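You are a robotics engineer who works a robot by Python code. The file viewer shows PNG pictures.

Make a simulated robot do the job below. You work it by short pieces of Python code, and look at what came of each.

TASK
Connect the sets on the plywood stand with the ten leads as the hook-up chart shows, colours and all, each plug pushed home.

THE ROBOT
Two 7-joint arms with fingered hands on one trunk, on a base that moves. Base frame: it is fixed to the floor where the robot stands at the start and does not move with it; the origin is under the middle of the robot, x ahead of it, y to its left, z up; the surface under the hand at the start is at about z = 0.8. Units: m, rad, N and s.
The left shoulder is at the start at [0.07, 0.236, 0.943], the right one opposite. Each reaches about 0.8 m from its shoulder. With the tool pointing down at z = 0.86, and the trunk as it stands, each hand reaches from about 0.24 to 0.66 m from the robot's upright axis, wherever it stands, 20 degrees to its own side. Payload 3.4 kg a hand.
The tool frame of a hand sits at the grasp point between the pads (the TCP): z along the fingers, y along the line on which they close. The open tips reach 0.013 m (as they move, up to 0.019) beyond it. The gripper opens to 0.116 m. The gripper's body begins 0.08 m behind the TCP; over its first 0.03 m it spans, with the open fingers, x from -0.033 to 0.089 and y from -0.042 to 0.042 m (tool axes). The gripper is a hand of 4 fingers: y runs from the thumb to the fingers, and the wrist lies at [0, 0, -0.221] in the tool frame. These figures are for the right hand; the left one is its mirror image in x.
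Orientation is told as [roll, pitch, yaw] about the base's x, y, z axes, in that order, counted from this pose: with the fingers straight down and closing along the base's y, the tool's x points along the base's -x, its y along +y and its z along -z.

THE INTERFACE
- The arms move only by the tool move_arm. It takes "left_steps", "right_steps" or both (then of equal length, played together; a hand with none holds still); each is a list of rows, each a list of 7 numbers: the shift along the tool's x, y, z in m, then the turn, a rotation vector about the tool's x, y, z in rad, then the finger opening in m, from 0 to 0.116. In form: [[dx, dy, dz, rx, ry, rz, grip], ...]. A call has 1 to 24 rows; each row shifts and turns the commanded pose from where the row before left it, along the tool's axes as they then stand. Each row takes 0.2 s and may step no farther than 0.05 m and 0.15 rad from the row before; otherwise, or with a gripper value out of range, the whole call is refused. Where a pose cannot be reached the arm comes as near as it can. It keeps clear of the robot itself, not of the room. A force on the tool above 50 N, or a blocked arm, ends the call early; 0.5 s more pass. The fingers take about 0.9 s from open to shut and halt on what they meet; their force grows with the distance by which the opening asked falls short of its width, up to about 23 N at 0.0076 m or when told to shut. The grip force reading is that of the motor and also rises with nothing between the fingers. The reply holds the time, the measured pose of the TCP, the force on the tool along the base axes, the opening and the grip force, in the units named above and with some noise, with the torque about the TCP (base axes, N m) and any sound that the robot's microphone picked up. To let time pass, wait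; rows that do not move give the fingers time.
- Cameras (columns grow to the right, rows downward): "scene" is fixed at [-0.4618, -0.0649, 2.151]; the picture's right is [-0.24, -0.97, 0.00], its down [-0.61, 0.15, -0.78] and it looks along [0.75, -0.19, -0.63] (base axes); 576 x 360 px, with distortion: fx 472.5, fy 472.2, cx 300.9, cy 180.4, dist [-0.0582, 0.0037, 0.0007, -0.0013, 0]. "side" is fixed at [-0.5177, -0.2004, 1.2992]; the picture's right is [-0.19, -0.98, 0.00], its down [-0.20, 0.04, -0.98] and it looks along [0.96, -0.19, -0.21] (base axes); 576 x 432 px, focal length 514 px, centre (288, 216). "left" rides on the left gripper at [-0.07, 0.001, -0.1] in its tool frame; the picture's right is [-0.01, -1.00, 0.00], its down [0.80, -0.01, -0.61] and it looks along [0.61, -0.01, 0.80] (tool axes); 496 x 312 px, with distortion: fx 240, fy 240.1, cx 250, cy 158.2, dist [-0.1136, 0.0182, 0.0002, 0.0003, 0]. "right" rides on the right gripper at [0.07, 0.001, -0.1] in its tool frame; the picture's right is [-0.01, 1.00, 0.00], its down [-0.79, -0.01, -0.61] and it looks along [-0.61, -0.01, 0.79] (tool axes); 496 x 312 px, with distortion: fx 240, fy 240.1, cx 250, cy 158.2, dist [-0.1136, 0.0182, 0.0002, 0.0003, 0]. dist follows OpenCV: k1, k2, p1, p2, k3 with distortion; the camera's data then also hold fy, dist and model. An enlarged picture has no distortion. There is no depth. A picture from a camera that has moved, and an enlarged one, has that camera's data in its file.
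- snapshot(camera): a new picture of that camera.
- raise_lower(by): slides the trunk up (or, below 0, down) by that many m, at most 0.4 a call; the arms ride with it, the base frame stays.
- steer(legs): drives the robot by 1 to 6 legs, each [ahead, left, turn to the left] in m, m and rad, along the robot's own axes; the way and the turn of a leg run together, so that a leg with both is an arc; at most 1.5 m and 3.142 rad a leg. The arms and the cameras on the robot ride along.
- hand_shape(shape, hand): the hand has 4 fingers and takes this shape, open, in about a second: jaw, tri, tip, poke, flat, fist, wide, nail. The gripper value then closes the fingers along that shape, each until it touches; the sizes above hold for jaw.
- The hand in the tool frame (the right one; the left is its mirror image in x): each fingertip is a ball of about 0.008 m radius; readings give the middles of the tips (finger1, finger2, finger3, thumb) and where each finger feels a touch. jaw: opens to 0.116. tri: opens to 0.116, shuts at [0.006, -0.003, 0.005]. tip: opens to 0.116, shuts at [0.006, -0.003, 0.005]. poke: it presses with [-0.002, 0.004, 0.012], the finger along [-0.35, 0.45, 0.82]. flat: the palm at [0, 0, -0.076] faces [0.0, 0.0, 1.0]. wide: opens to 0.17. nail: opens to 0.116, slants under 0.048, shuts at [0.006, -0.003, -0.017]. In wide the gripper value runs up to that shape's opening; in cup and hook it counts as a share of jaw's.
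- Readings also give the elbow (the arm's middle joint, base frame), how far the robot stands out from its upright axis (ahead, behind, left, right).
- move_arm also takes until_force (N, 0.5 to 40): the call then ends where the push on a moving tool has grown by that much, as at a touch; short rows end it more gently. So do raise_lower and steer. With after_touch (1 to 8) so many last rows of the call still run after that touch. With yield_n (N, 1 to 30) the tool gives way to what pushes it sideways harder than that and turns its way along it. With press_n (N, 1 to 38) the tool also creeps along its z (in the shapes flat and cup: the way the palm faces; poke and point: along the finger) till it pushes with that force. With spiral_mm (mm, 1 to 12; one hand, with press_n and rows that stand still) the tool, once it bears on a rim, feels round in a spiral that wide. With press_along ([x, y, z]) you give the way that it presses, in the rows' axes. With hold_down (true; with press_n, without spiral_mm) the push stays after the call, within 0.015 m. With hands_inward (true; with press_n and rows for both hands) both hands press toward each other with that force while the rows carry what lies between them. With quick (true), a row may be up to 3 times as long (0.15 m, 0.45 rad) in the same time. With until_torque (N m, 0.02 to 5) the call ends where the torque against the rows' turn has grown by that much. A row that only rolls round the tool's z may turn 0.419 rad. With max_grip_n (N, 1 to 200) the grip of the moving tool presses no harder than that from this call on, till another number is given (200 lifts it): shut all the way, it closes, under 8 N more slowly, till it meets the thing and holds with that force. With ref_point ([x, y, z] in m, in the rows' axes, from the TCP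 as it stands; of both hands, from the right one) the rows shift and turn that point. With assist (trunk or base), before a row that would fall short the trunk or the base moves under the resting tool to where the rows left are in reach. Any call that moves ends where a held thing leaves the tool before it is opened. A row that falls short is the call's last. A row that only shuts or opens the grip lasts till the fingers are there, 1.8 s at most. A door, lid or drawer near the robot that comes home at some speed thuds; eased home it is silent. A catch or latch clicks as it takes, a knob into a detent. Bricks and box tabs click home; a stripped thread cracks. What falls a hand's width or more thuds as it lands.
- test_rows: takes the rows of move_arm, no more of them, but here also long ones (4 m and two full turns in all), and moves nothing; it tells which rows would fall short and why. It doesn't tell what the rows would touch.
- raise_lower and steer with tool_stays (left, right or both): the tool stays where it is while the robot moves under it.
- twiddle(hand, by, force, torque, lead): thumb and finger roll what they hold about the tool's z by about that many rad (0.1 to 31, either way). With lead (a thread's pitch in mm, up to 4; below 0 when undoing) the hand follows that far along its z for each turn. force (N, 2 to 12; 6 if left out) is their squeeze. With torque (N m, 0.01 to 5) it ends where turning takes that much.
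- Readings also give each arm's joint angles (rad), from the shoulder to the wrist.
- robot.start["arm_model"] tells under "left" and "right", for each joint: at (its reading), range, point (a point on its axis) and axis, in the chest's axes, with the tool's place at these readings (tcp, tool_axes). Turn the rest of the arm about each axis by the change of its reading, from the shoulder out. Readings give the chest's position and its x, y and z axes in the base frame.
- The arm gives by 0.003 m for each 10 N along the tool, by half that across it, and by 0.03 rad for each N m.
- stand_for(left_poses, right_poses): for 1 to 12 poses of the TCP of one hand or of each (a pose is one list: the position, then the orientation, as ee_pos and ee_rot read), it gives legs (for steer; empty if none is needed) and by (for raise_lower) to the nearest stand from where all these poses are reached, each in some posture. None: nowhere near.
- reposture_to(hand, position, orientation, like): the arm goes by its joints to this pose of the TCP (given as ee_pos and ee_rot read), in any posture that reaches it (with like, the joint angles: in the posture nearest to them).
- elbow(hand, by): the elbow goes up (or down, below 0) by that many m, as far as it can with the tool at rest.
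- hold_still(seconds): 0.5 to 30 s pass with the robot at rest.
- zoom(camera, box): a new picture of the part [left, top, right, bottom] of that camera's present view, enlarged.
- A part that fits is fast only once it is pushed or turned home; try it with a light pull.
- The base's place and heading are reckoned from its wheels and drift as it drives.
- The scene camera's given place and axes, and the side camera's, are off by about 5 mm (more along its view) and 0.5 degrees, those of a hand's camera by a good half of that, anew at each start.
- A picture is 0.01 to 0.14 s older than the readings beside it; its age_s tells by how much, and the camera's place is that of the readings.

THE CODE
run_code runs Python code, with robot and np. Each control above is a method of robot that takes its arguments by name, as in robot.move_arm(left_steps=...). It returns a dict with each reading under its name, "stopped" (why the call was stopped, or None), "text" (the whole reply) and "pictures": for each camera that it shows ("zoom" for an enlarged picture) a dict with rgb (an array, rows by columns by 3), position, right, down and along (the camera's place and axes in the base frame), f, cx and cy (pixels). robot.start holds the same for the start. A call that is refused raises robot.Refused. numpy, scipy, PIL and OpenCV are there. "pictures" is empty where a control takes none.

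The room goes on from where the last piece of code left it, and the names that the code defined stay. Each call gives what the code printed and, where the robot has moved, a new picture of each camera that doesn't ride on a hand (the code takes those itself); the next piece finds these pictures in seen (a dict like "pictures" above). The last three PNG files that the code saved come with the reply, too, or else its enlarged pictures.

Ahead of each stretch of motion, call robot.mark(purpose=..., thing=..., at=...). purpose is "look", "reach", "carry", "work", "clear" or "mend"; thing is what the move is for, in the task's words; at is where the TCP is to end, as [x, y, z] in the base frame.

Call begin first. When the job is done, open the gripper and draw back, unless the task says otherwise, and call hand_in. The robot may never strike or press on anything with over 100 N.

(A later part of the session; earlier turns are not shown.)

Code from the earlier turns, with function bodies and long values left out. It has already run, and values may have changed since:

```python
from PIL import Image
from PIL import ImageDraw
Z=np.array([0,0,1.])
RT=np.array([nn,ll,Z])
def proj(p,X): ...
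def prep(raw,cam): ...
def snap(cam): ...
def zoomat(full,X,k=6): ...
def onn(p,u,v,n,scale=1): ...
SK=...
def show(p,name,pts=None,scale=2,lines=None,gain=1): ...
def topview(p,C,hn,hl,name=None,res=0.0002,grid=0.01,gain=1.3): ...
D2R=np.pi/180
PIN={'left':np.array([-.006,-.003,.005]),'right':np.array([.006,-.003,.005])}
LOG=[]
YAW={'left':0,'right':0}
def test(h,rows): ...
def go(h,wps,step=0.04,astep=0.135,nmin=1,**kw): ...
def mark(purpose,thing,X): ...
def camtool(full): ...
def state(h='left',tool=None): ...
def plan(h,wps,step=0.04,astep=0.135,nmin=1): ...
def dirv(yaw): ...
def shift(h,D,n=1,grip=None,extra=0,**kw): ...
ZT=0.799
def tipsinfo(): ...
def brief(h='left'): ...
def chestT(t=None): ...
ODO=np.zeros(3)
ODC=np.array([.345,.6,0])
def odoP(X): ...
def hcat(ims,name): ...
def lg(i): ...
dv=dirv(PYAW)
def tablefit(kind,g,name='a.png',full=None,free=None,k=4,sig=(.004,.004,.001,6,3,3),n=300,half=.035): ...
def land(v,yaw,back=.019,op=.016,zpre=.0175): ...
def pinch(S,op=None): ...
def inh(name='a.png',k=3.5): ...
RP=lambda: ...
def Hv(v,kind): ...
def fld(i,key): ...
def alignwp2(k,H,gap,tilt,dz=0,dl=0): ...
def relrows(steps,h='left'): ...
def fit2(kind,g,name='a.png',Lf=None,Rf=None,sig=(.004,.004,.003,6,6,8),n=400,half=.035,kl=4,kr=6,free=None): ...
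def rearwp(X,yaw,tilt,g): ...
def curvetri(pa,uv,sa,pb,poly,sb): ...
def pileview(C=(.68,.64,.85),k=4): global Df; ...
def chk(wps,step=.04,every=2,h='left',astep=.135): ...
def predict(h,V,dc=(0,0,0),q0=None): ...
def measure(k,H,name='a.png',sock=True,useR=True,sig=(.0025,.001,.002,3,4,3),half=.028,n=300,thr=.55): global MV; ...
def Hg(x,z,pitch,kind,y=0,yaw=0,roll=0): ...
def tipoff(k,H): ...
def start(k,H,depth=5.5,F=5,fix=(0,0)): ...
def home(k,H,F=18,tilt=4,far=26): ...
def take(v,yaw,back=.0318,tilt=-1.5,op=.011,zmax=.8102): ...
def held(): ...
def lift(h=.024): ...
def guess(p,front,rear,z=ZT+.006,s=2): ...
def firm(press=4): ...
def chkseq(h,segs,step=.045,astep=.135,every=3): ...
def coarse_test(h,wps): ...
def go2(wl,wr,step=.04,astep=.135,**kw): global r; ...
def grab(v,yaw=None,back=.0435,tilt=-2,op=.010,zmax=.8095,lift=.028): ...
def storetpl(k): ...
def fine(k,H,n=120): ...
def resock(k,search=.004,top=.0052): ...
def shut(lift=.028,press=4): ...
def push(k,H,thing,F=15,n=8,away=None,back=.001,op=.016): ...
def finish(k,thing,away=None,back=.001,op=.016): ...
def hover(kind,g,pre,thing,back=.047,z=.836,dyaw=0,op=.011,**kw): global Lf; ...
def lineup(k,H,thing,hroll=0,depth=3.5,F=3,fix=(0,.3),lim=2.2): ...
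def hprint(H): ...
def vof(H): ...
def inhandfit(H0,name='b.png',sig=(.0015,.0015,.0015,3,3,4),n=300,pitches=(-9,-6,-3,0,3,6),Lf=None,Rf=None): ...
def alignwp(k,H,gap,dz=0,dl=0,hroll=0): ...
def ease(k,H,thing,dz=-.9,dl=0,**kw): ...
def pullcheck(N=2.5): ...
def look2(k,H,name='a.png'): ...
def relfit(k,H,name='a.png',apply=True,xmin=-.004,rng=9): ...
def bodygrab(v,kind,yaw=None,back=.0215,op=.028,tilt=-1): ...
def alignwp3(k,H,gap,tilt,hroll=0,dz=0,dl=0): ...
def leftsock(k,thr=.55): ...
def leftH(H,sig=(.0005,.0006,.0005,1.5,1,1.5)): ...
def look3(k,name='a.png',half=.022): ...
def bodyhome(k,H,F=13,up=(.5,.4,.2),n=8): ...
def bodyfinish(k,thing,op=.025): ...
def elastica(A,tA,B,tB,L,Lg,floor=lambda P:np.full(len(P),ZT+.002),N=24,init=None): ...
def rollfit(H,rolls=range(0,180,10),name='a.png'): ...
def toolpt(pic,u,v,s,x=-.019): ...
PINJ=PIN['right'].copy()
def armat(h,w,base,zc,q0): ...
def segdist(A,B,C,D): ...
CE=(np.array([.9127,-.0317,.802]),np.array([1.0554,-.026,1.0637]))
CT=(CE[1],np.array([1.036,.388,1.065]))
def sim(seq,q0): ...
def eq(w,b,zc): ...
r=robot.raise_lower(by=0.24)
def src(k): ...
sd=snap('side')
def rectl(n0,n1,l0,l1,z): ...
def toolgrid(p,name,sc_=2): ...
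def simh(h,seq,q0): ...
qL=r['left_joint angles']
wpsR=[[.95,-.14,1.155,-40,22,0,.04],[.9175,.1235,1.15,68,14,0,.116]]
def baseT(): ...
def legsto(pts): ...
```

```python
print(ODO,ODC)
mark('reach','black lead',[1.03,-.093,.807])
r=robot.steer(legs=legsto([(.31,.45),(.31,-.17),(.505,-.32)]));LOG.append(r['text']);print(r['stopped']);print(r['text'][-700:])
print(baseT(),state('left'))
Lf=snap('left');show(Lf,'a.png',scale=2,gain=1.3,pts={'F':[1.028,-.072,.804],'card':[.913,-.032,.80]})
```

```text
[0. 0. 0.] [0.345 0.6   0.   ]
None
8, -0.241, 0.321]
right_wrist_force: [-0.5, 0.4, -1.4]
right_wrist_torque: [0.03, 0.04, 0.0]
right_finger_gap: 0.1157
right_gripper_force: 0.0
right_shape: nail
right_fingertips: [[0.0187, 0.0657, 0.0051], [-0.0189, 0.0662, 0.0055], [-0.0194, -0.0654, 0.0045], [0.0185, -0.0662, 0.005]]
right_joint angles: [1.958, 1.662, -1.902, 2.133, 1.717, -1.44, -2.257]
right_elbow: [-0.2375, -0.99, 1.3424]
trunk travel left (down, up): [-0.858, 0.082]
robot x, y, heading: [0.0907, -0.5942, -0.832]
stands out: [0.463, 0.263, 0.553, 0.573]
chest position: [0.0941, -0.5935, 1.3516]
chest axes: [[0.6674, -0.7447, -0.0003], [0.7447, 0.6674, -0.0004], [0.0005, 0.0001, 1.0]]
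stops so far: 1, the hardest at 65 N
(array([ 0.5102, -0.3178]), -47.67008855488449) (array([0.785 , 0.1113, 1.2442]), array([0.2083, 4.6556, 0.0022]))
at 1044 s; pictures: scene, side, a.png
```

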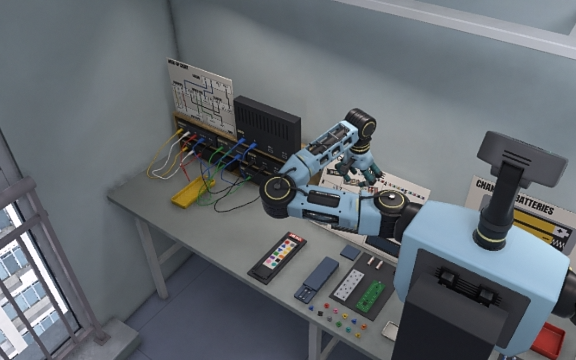

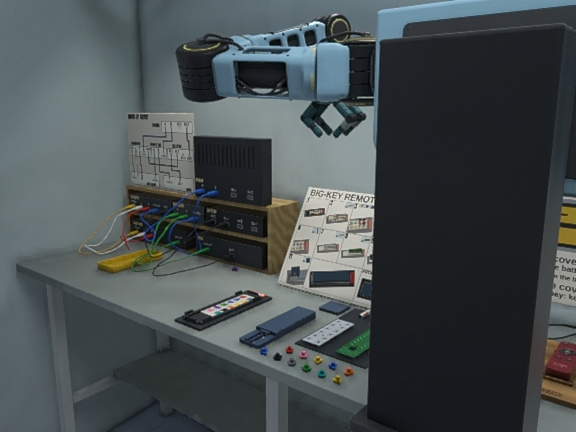

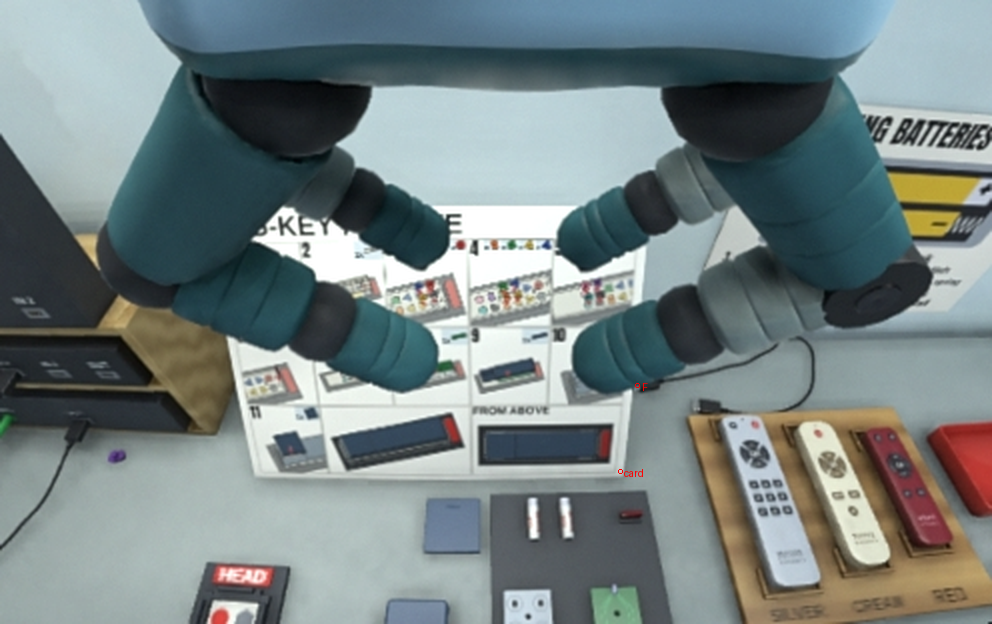

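```python
sc=snap('scene');Lf=snap('left')
C=np.array([.84,.10,ZT+.002])
pz=zoomat(sc,C,3);pl=zoomat(Lf,C,1.6)
a=topview(pz,C,.11,.17,res=.0004,grid=.02);b=topview(pl,C,.11,.17,res=.0004,grid=.02)
W=Image.new('RGB',(a.width,a.height*2));W.paste(a,(0,0));W.paste(b,(0,a.height));W.save('a.png')
ps=zoomat(Lf,SK['S2'],4);show(ps,'b.png',scale=2,pts={k:SK[k] for k in ('S2','sO','s3')},gain=1.5)
```

```text
at 1044 s; pictures: a.png, b.png
```

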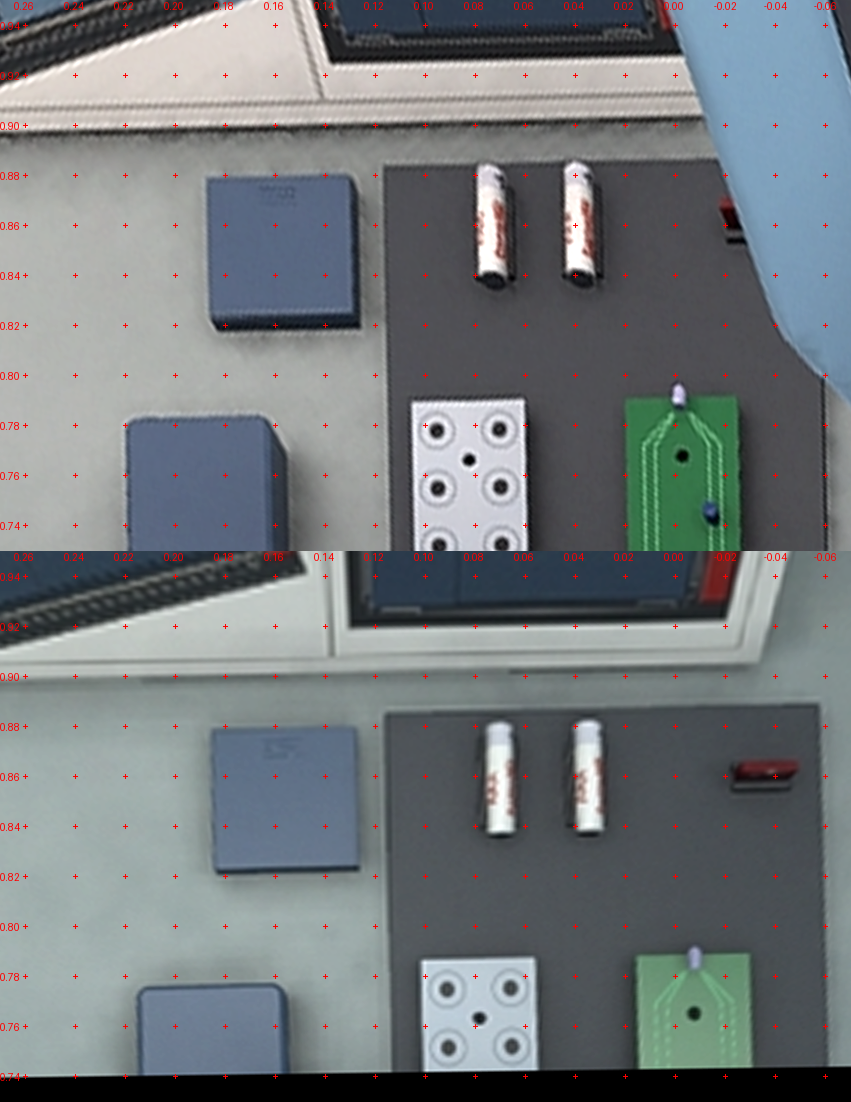

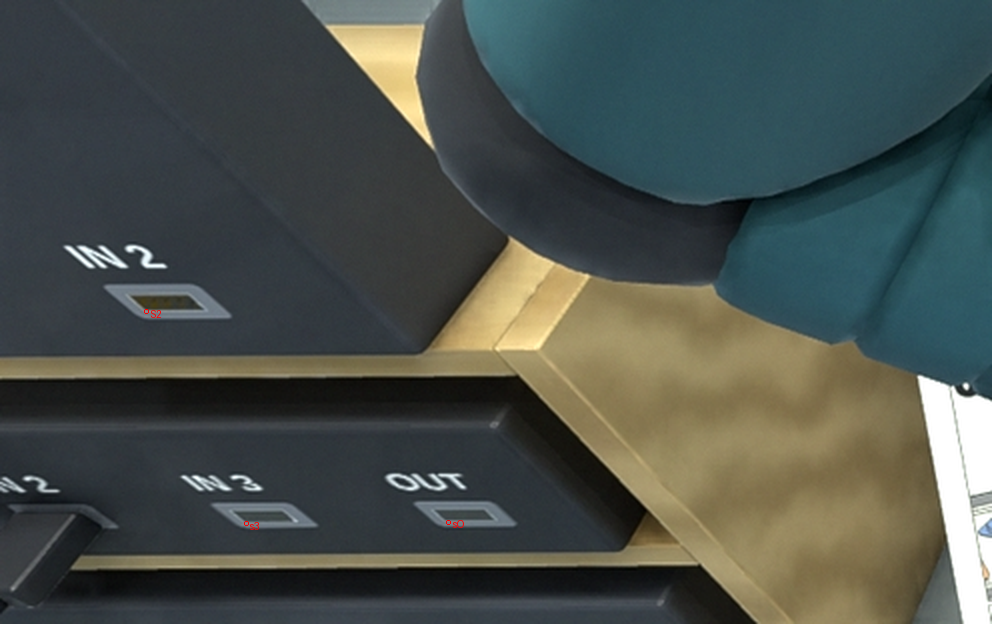

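```python
mark('reach','black lead',[1.03,-.093,.807])
r=robot.raise_lower(by=-0.04);LOG.append(r['text'])
wps=[[.91,-.06,1.15,42,1,0,.028],[.995,-.125,1.03,84,-1,0,.028],[1.012,-.112,.885,90,-1,0,.028]]
chk(wps,step=.045)
```

```text
16 every row is in reach
left fingertips at the last pose, as now bent (base frame): [[0.561, -0.882, 0.887], [0.59, -0.857, 0.886], [0.561, -0.824, 0.886], [0.532, -0.849, 0.887]]
[[ 0.8   0.1   1.2   0.48  0.18  1.32  0.    1.56  1.98 -1.19  2.37  1.81 -1.76 -1.11]
 [ 0.84  0.03  1.19  0.58  0.2   1.32  0.    1.49  1.63 -1.17  2.37  1.76 -1.76 -0.53]
 [ 0.88 -0.03  1.17  0.67  0.18  1.31  0.    1.44  1.29 -1.22  2.26  1.66 -1.77 -0.06]
 [ 0.92 -0.07  1.14  0.72  0.15  1.29  0.    1.41  1.07 -1.28  2.11  1.57 -1.74  0.26]
 [ 0.95 -0.1   1.11  0.76  0.13  1.28  0.    1.38  0.91 -1.33  1.95  1.5  -1.7   0.51]
 [ 0.98 -0.12  1.07  0.78  0.1   1.26  0.    1.33  0.77 -1.38  1.78  1.41 -1.62  0.73]
 [ 1.   -0.12  0.99  0.79  0.08  1.23  0.    1.22  0.67 -1.44  1.58  1.31 -1.47  0.83]
 [ 1.01 -0.12  0.91  0.79  0.06  1.2   0.    1.09  0.59 -1.5   1.37  1.23 -1.29  0.78]]
at 1045 s; pictures: scene, side
```

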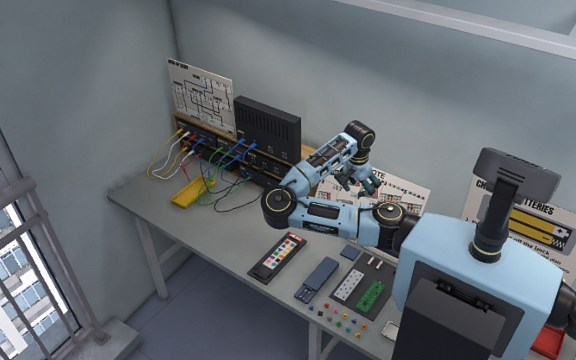

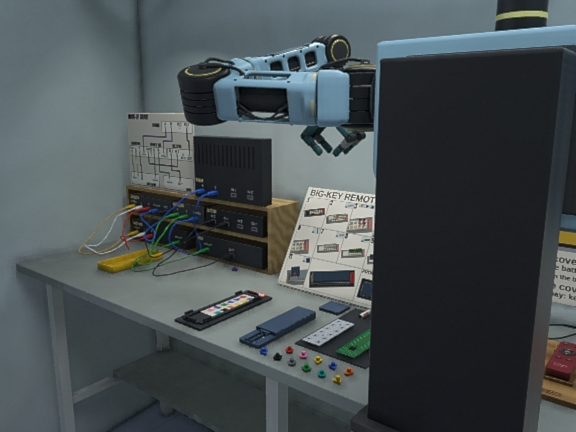

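```python
go('left',wps,step=.045)
Lf=snap('left');show(Lf,'b.png',scale=2,gain=1.3,lines=[[[1.111,l_,ZT] for l_ in np.linspace(-.15,.2,8)],[[1.105,l_,ZT] for l_ in np.linspace(-.15,.2,8)]])
v=tablefit('hdmi',[1.028,-.072,102],full=Lf,sig=(.005,.005,.001,8,3,3))
```

```text
t1048.7 [ 1.0142 -0.1112  0.8849] [89.9 -1.2  0. ] F [-0.2  0.5 -0.2] mean  gap 0.028 gf 0.1 elb [0.79 0.05 1.19] stop:  ['stops so far: 1, the hardest at 65 N']
on table [  1.0313  -0.0701   0.8038 101.4153   0.       0.    ] [(169, 0.1, 0.04)] 0.41
at 1049 s; pictures: scene, side, b.png, a.png
```

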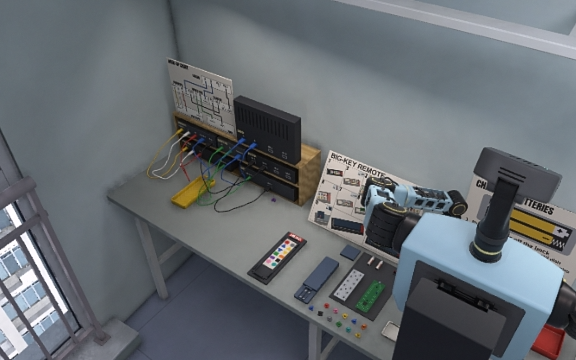

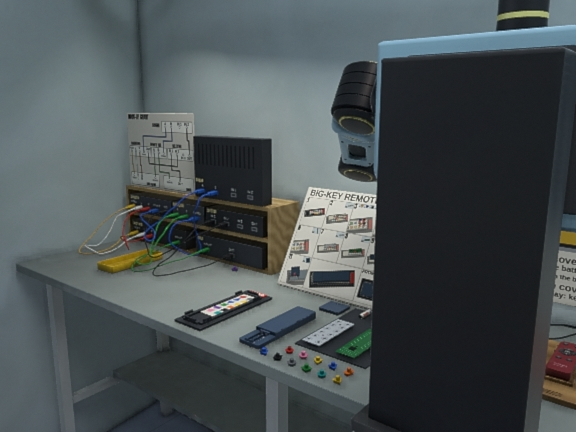

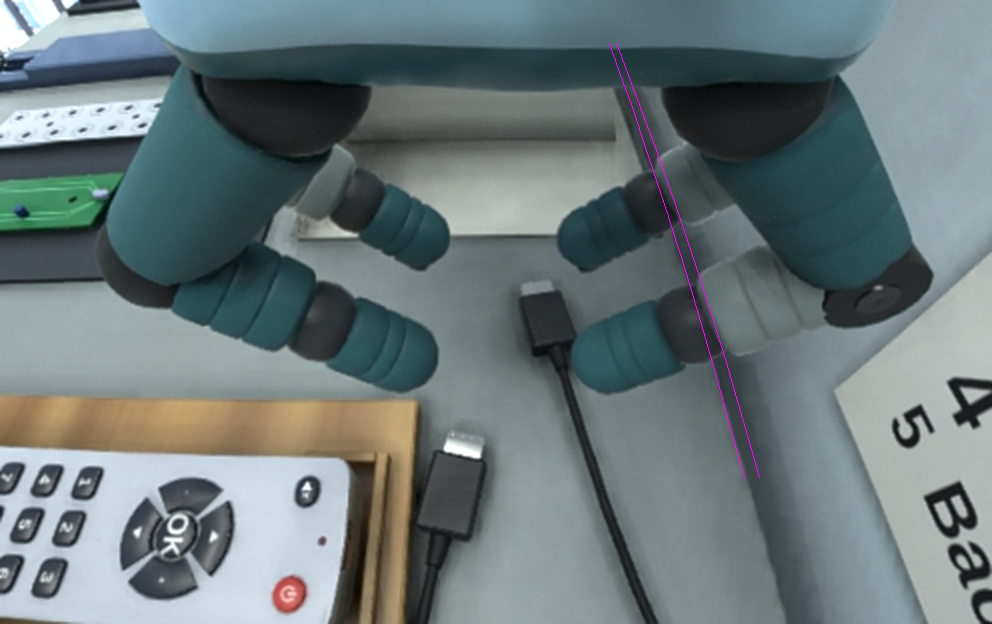

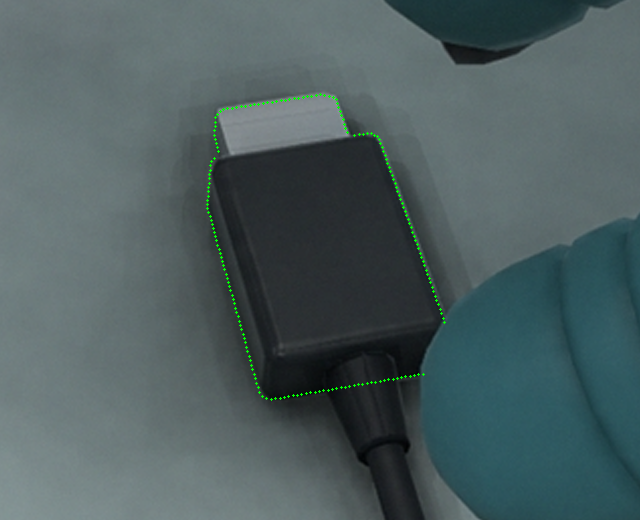

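```python
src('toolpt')
P,R=camtool(Lf)
for u_,v_ in[(933,275),(99,250),(572,362),(438,355)]: print(toolpt(Lf,u_,v_,2))
X=onn(Lf,836/2,388/2,1.111);print(X)
pl=zoomat(Lf,X,4);show(pl,'a.png',scale=2,pts={'c':X},gain=1.2)
s0=prep(robot.start['pictures']['side'],'side');c0=prep(robot.start['pictures']['scene'],'scene')
ims=[]
for p in (s0,c0,sd):
    u,v_=proj(p,X);print(u,v_);im=Image.fromarray(np.asarray(p['rgb'])).resize((p['rgb'].shape[1]*8,p['rgb'].shape[0]*8),Image.BICUBIC).crop((int(u*8-160),int(v_*8-160),int(u*8+160),int(v_*8+160)));d=ImageDraw.Draw(im);d.ellipse([158,158,162,162],outline='red');ims.append(im)
hcat(ims,'b.png')
```

```text
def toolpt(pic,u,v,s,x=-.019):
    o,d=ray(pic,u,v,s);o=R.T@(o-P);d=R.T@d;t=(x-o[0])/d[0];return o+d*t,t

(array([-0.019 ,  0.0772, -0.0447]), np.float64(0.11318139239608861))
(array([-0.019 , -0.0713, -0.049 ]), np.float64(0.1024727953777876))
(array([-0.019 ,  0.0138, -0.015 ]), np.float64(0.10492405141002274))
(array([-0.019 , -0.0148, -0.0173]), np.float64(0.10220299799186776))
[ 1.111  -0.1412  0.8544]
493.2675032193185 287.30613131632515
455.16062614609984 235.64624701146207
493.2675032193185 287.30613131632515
at 1049 s; pictures: a.png, b.png
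```

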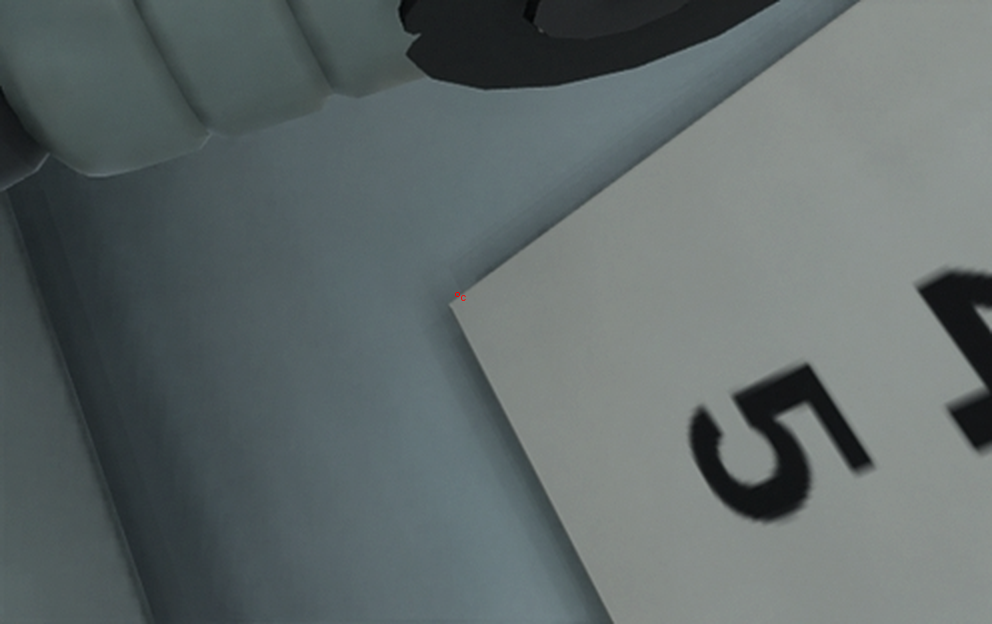

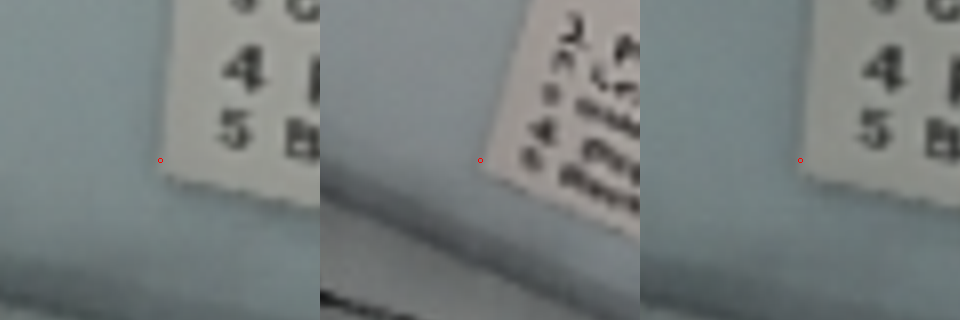

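```python
S=np.array([1.0328,-.0912,ZT+.0045]);vF=v.copy()
mark('reach','black lead',S)
go('left',[[1.026,-.098,.845,91,-1,0,.028],[S[0],S[1],ZT+.019,91.5,-1,0,.028]],step=.012,astep=.07,until_force=4)
Lf=snap('left');show(Lf,'b.png',scale=2,gain=1.3)
v=tablefit('hdmi',vF,full=Lf,sig=(.002,.002,.001,3,3,3),n=200)
```

```text
t1052.1 [ 1.033  -0.0905  0.8193] [91.3 -0.7 -0. ] F [-0.1  0.9  0.1] mean  gap 0.028 gf 0.1 elb [0.79 0.02 1.17] stop:  ['stops so far: 1, the hardest at 65 N']
on table [  1.0318  -0.0696   0.8038 101.5592   0.       0.    ] [(177, 0.09, -0.01)] 0.42
at 1052 s; pictures: scene, side, b.png, a.png
```

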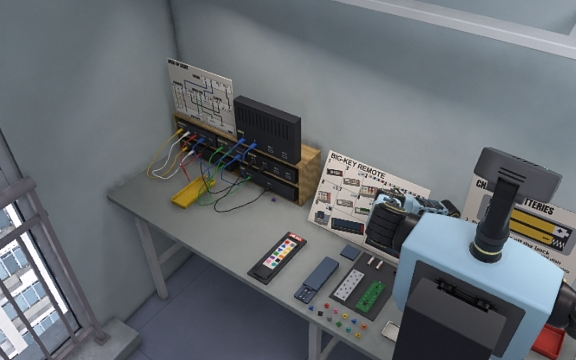

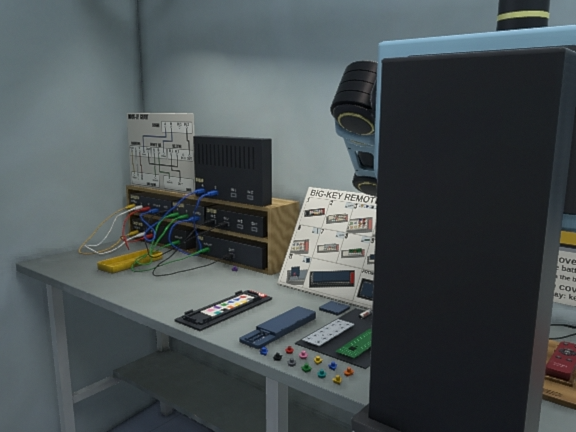

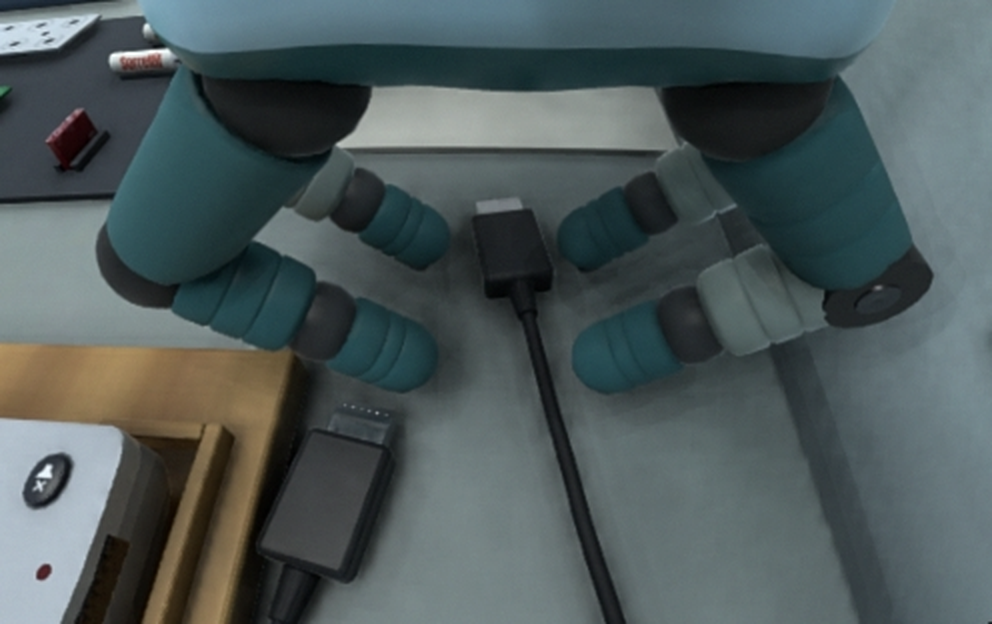

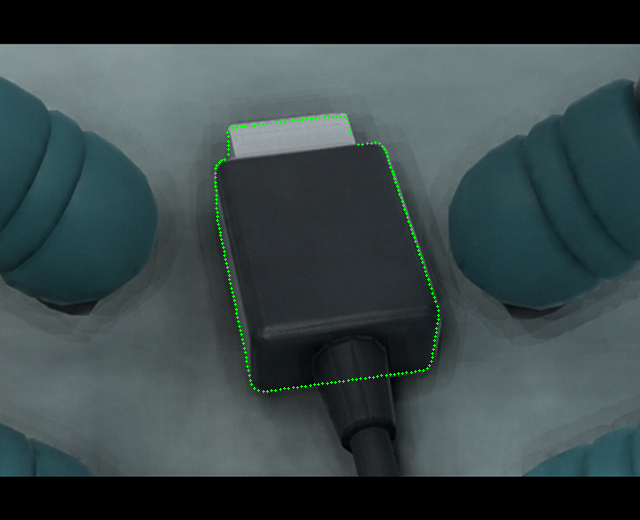

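```python
S=np.array([1.0327,-.0897,ZT+.0045])
pinch(S);tipsinfo()
Lf=snap('left');P,R=camtool(Lf);p=P+R@PIN['left'];print(p)
u=tablefit('hdmi',np.r_[v[:2],p[2]-.0038,v[3],0,0],name='a.png',full=Lf,sig=(.003,.003,.001,3,3,3),n=200)
d=dirv(state()[1][0]);print('plug front ahead/left of pinch',np.round([(u[:3]-p)@d*1000,(u[:3]-p)@np.cross(Z,d)*1000],1));show(Lf,'b.png',scale=2,gain=1.3)
```

```text
t1054.0 [ 1.0342 -0.0892  0.8072] [91.4 -0.6 -0.1] F [-0.8  0.   0.2] mean  gap 0.028 gf 0.1 elb [0.79 0.01 1.16] stop: stopped in row 7 (left hand): the force on the tool changed by as much as was asked; the c ['stops so far: 1, the hardest at 65 N']
   tips [[-0.0187, 0.0222, -0.0163], [0.0194, 0.0223, -0.0165], [0.019, -0.0224, -0.0171], [-0.0187, -0.0222, -0.0167]] touch None
[ 1.0342 -0.0892  0.8072]
on table [  1.0323  -0.0706   0.8034 102.2902   0.       0.    ] [(147, 0.11, 0.06)] 0.35
plug front ahead/left of pinch [18.7  1.5]
at 1054 s; pictures: scene, side, a.png, b.png
```

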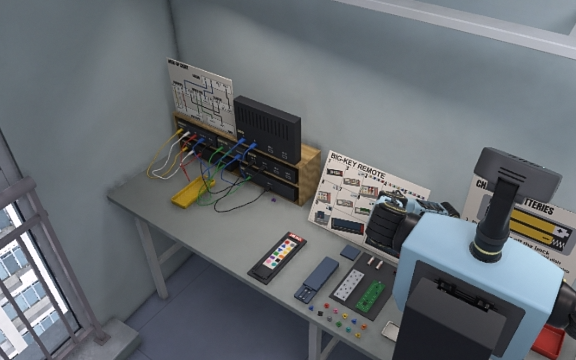

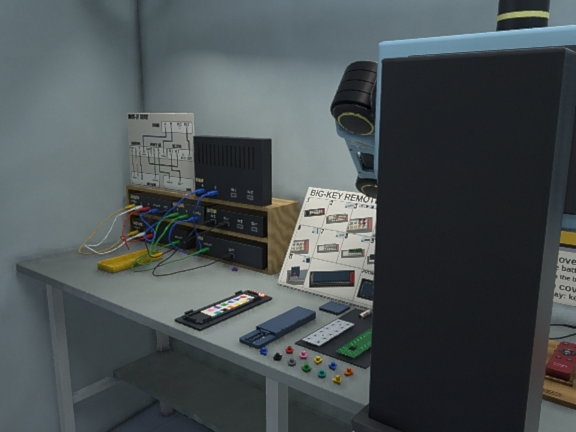

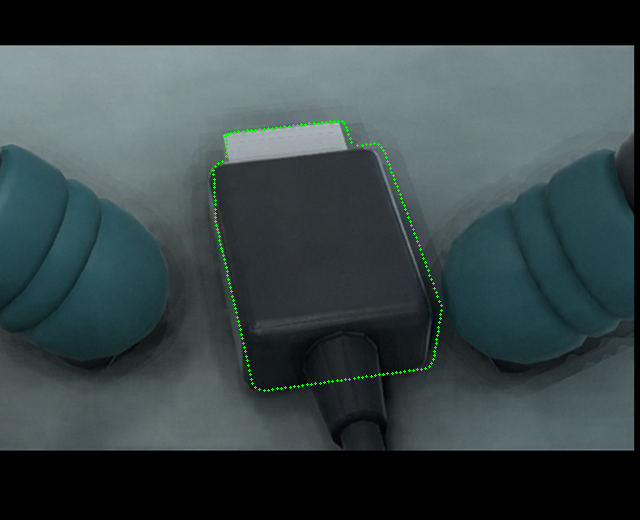

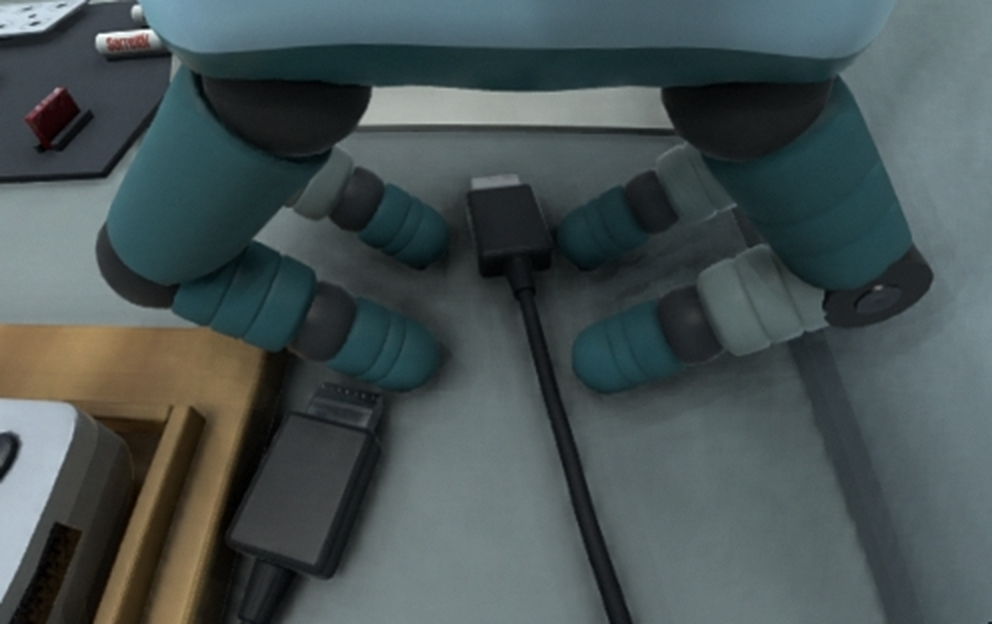

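```python
mark('carry','black lead',SK['sO']-dv*.022)
shift('left',[-.002,-.0017,0],n=1,grip=0.0,press_n=3,max_grip_n=6,extra=2);tipsinfo()
firm(press=3)
Lf=snap('left');show(Lf,'b.png',scale=2,gain=1.3)
H0=leftH(Hg(20.5,2.5,0,'hdmi',y=1,yaw=5),sig=(.0015,.001,.0007,4,1.5,2))
```

```text
t1055.2 [ 1.0301 -0.0926  0.8104] [91.4 -0.8 -0.2] F [0.1 0.3 2.2] mean [0.3 0.4 1.6] gap 0.0034 gf 0.1 elb [0.79 0.01 1.16] stop:  ['stops so far: 1, the hardest at 65 N']
   tips [[-0.0193, 0.0084, -0.0168], [0.0191, 0.0184, -0.0166], [0.0183, -0.0171, -0.0169], [-0.0192, -0.0063, -0.0174]] touch [None, [0.0211, 0.0131, -0.0119], [0.0212, -0.0118, -0.0127], None]
t1056.9 [ 1.0313 -0.0904  0.8086] [91.2 -0.7 -0.1] F [-0.5 -0.2  3.6] mean [ 0.1 -0.   1.9] gap 0.0 gf 22.0 elb [0.79 0.01 1.16] stop:  ['stops so far: 1, the hardest at 65 N']
   tips [[-0.0195, 0.0068, -0.017], [0.0188, 0.0155, -0.0179], [0.0193, -0.0147, -0.0177], [-0.0195, -0.0051, -0.0161]] touch [None, [0.0176, 0.01, -0.0169], [0.0197, -0.01, -0.0178], None]
in hand [20.8 -0.8  4.5] [ 1.2  3.8 -0.4]
[(126, 0.06, -0.02)] 0.22
at 1057 s; pictures: scene, side, b.png
```

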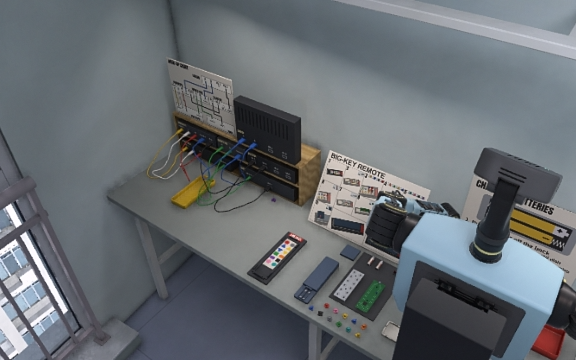

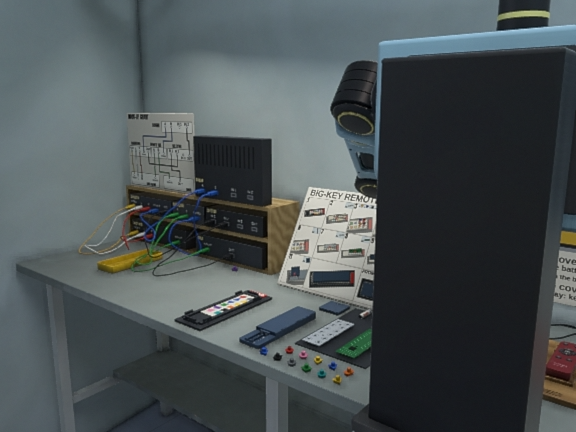

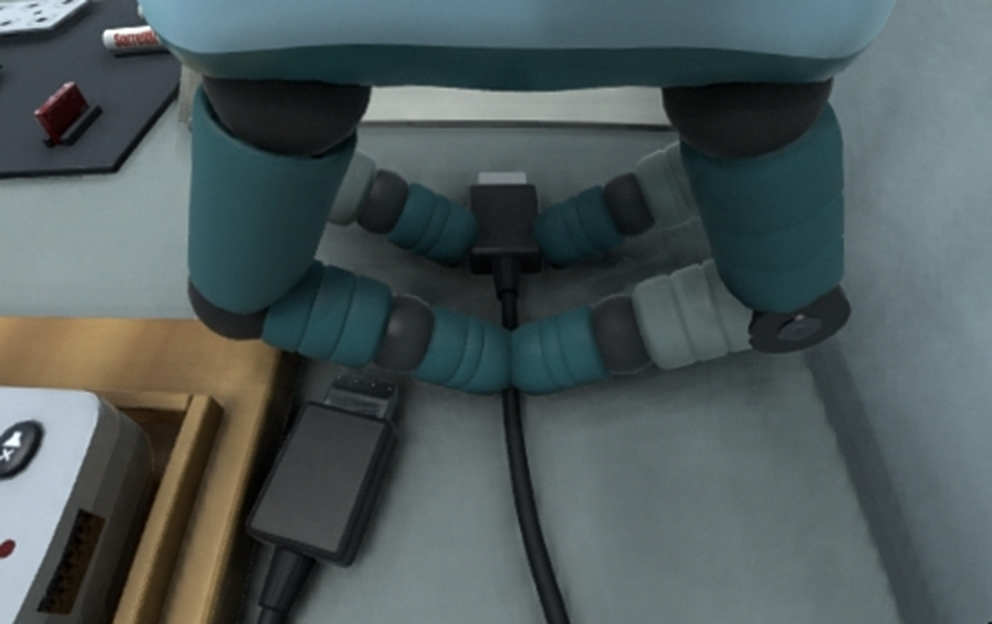

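```python
go('left',[[1.031,-.091,.822,91,-1,0,0],[1.026,-.105,.85,90,0,0,0],[1.02,-.12,.88,90,0,0,0]],step=.016,astep=.07);tipsinfo()
H1=leftH(H0,sig=(.001,.001,.0015,2,4,2))
r=robot.raise_lower(by=0.118);LOG.append(r['text']);brief('left');tipsinfo()
Lf=snap('left');show(Lf,'a.png',scale=2,gain=1.3)
Rf=snap('right');show(Rf,'b.png',scale=2,gain=1.3)
wps=[[1.018,-.13,1.15,85,2,0,0],[1.015,-.125,1.35,65,8,0,0]]
chk(wps,step=.03)
```

```text
t1058.6 [ 1.0201 -0.1201  0.8778] [90.3 -0.3 -0.1] F [0.5 1.  0. ] mean  gap 0.0 gf 22.0 elb [0.79 0.04 1.19] stop:  ['stops so far: 1, the hardest at 65 N']
   tips [[-0.0195, 0.0068, -0.017], [0.0188, 0.0155, -0.0179], [0.0193, -0.0147, -0.0177], [-0.0195, -0.0051, -0.0161]] touch [None, [0.0181, 0.0096, -0.0177], [0.0196, -0.01, -0.0175], None]
in hand [19.3 -0.8  3.2] [1.3 2.7 0.3]
[(131, 0.07, -0.03)] 0.58
t1060.6 [ 1.0198 -0.1206  0.9953] [90.5 -0.3  0.1] F [-0.6 -0.3  0.3] mean  gap 0.0 gf 22.0 elb [0.79 0.04 1.31] stop:  ['stops so far: 1, the hardest at 65 N']
   tips [[-0.0195, 0.0068, -0.017], [0.0188, 0.0155, -0.0179], [0.0193, -0.0147, -0.0177], [-0.0195, -0.0051, -0.0161]] touch [None, [0.018, 0.0105, -0.0176], [0.0192, -0.01, -0.0183], None]
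13 every row is in reach
left fingertips at the last pose, as now bent (base frame): [[0.528, -0.868, 1.347], [0.566, -0.865, 1.353], [0.558, -0.836, 1.353], [0.525, -0.856, 1.346]]
[[ 1.02 -0.12  1.01  0.79  0.04  1.31  0.    1.06  0.53 -1.49  1.28  1.2  -1.28  0.77]
 [ 1.02 -0.13  1.07  0.8   0.05  1.33  0.    1.15  0.58 -1.46  1.43  1.23 -1.41  0.81]
 [ 1.02 -0.13  1.13  0.8   0.06  1.36  0.    1.24  0.61 -1.43  1.53  1.29 -1.53  0.81]
 [ 1.02 -0.13  1.19  0.81  0.06  1.38  0.    1.34  0.63 -1.39  1.59  1.35 -1.65  0.79]
 [ 1.02 -0.13  1.25  0.81  0.06  1.41  0.    1.44  0.62 -1.35  1.62  1.41 -1.77  0.72]
 [ 1.02 -0.13  1.31  0.81  0.06  1.43  0.    1.54  0.61 -1.31  1.62  1.47 -1.89  0.62]
 [ 1.01 -0.12  1.35  0.82  0.06  1.45  0.    1.62  0.6  -1.28  1.6   1.5  -1.96  0.52]]
at 1061 s; pictures: scene, side, a.png, b.png
```

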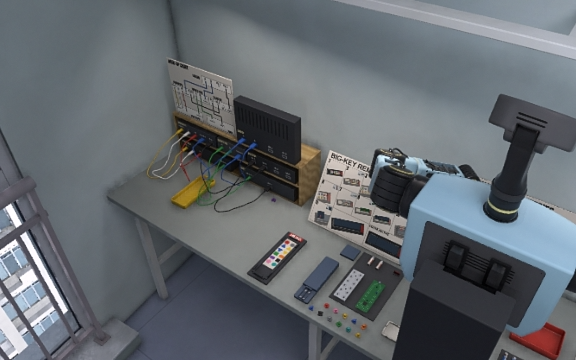

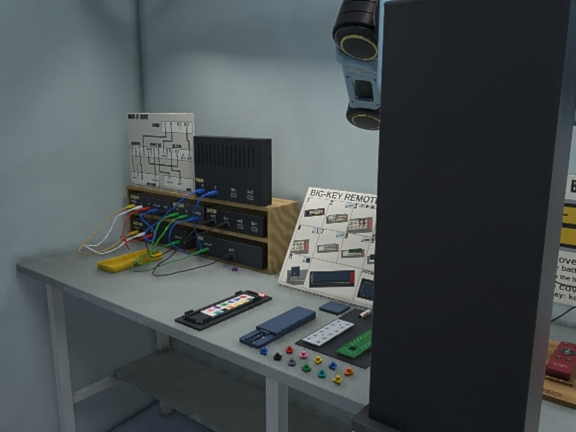

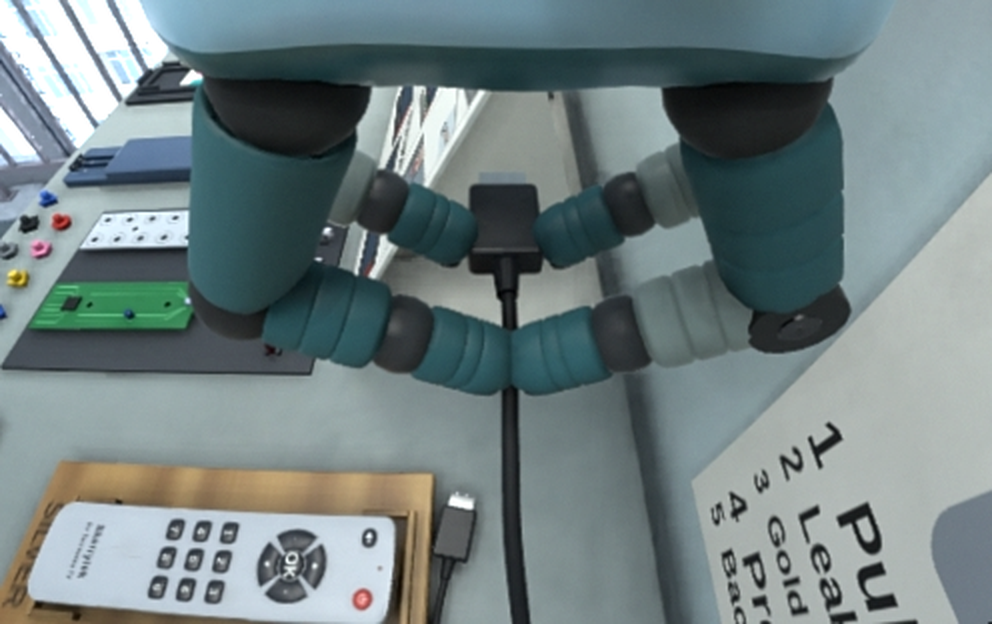

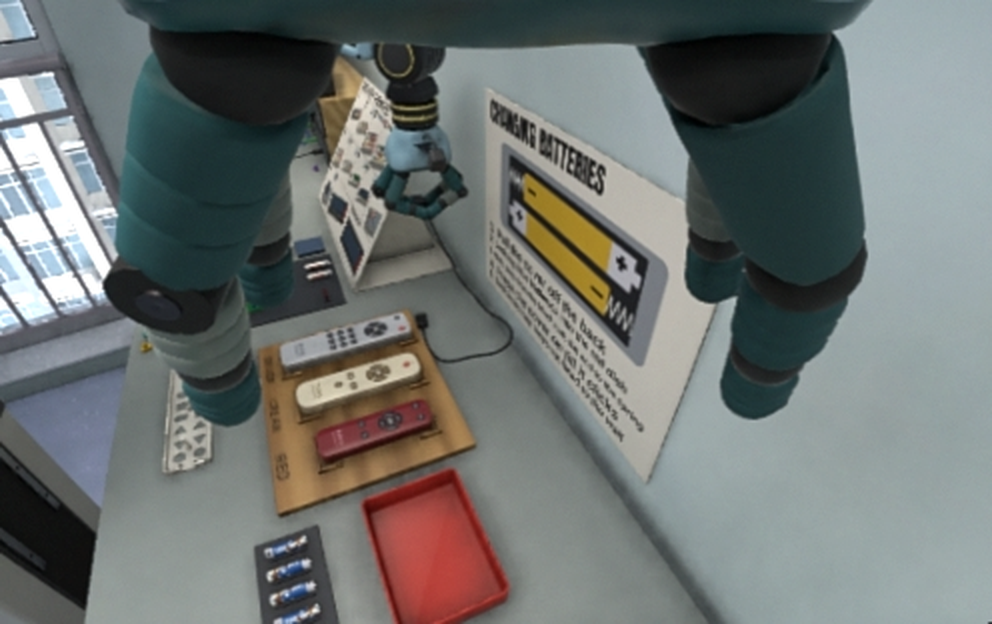

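```python
wps=[[1.02,-.128,1.15,87,2,0,0],[1.02,-.122,1.345,80,7,0,0]]
rows,V=plan('left',wps,step=.028);print(test('left',rows)[:60])
go('left',wps,step=.028);tipsinfo()
Lf=snap('left');show(Lf,'a.png',scale=2,gain=1.3)
Rf=snap('right');show(Rf,'b.png',scale=2,gain=1.3)
pz=zoomat(Rf,np.array([1.0,-.19,.88]),3);show(pz,'c.png',scale=2,gain=1.3,pts={z:[1.01,-.19,z] for z in(.8,.85,.9,.95)})
```

```text
every row is in reach
left fingertips at the last pose, as n
t1064.6 [ 1.0168 -0.1241  1.3468] [80.   7.2 -0.2] F [-0.3  0.8  0.2] mean  gap 0.0 gf 22.1 elb [0.81 0.06 1.49] stop:  ['stops so far: 1, the hardest at 65 N']
   tips [[-0.0195, 0.0068, -0.017], [0.0188, 0.0155, -0.0179], [0.0188, -0.0135, -0.0183], [-0.0195, -0.0051, -0.0161]] touch [None, [0.0183, 0.0097, -0.0177], [0.0193, -0.01, -0.0183], None]
at 1067 s; pictures: scene, side, a.png, b.png, c.png
```

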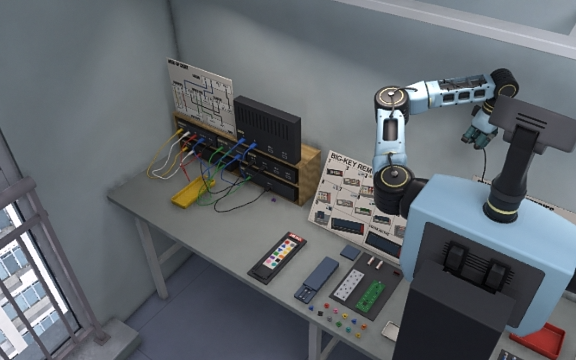

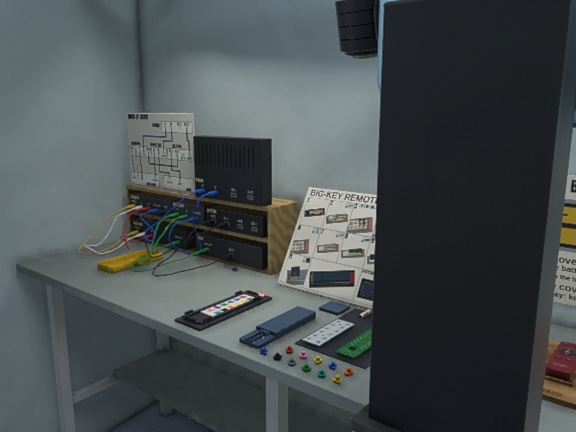

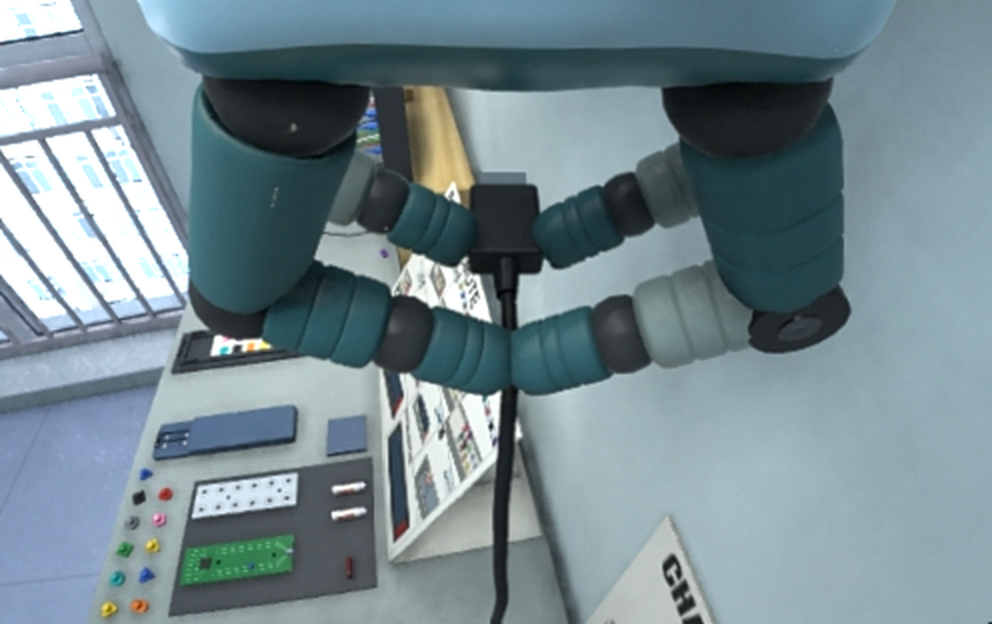

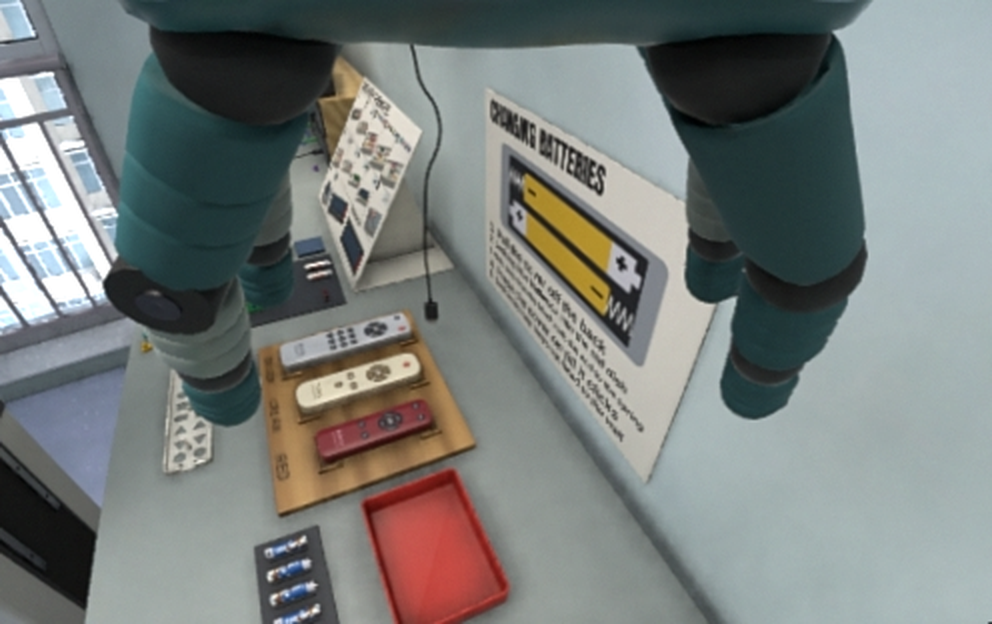

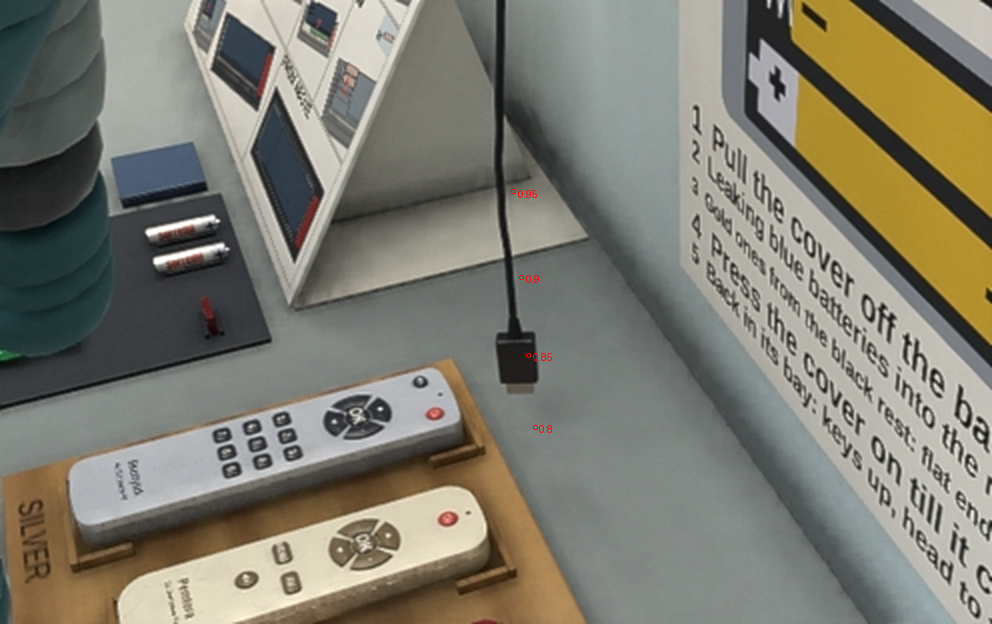

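```python
sc=snap('scene');C=np.array([.74,.62,ZT+.002]);pz=zoomat(sc,C,3)
topview(pz,C,.25,.30,name='a.png',res=.0005,grid=.05)
sd2=snap('side');pz2=zoomat(sd2,np.array([.82,.62,.88]),3);show(pz2,'b.png',scale=2,gain=1.5,pts={k:SK[k] for k in('sO','S2')})
wps=[[.985,-.125,1.385,62,11,0,0],[.885,-.16,1.39,25,14,0,0]]
chk(wps,step=.022,astep=.11)
```

```text
10 every row is in reach
left fingertips at the last pose, as now bent (base frame): [[0.418, -0.766, 1.381], [0.448, -0.789, 1.391], [0.46, -0.763, 1.391], [0.423, -0.756, 1.38]]
[[ 1.01 -0.12  1.36  0.81  0.06  1.49  0.    1.83  0.59 -1.53  1.55  1.67 -1.85  0.71]
 [ 0.99 -0.12  1.38  0.8   0.07  1.5   0.    1.88  0.63 -1.5   1.67  1.69 -1.9   0.57]
 [ 0.96 -0.13  1.39  0.79  0.08  1.5   0.    1.9   0.7  -1.46  1.84  1.71 -1.9   0.46]
 [ 0.93 -0.14  1.39  0.78  0.09  1.5   0.    1.9   0.76 -1.42  2.01  1.74 -1.89  0.37]
 [ 0.89 -0.16  1.39  0.77  0.1   1.51  0.    1.91  0.79 -1.37  2.17  1.79 -1.87  0.3 ]]
at 1068 s; pictures: scene, side, a.png, b.png
```

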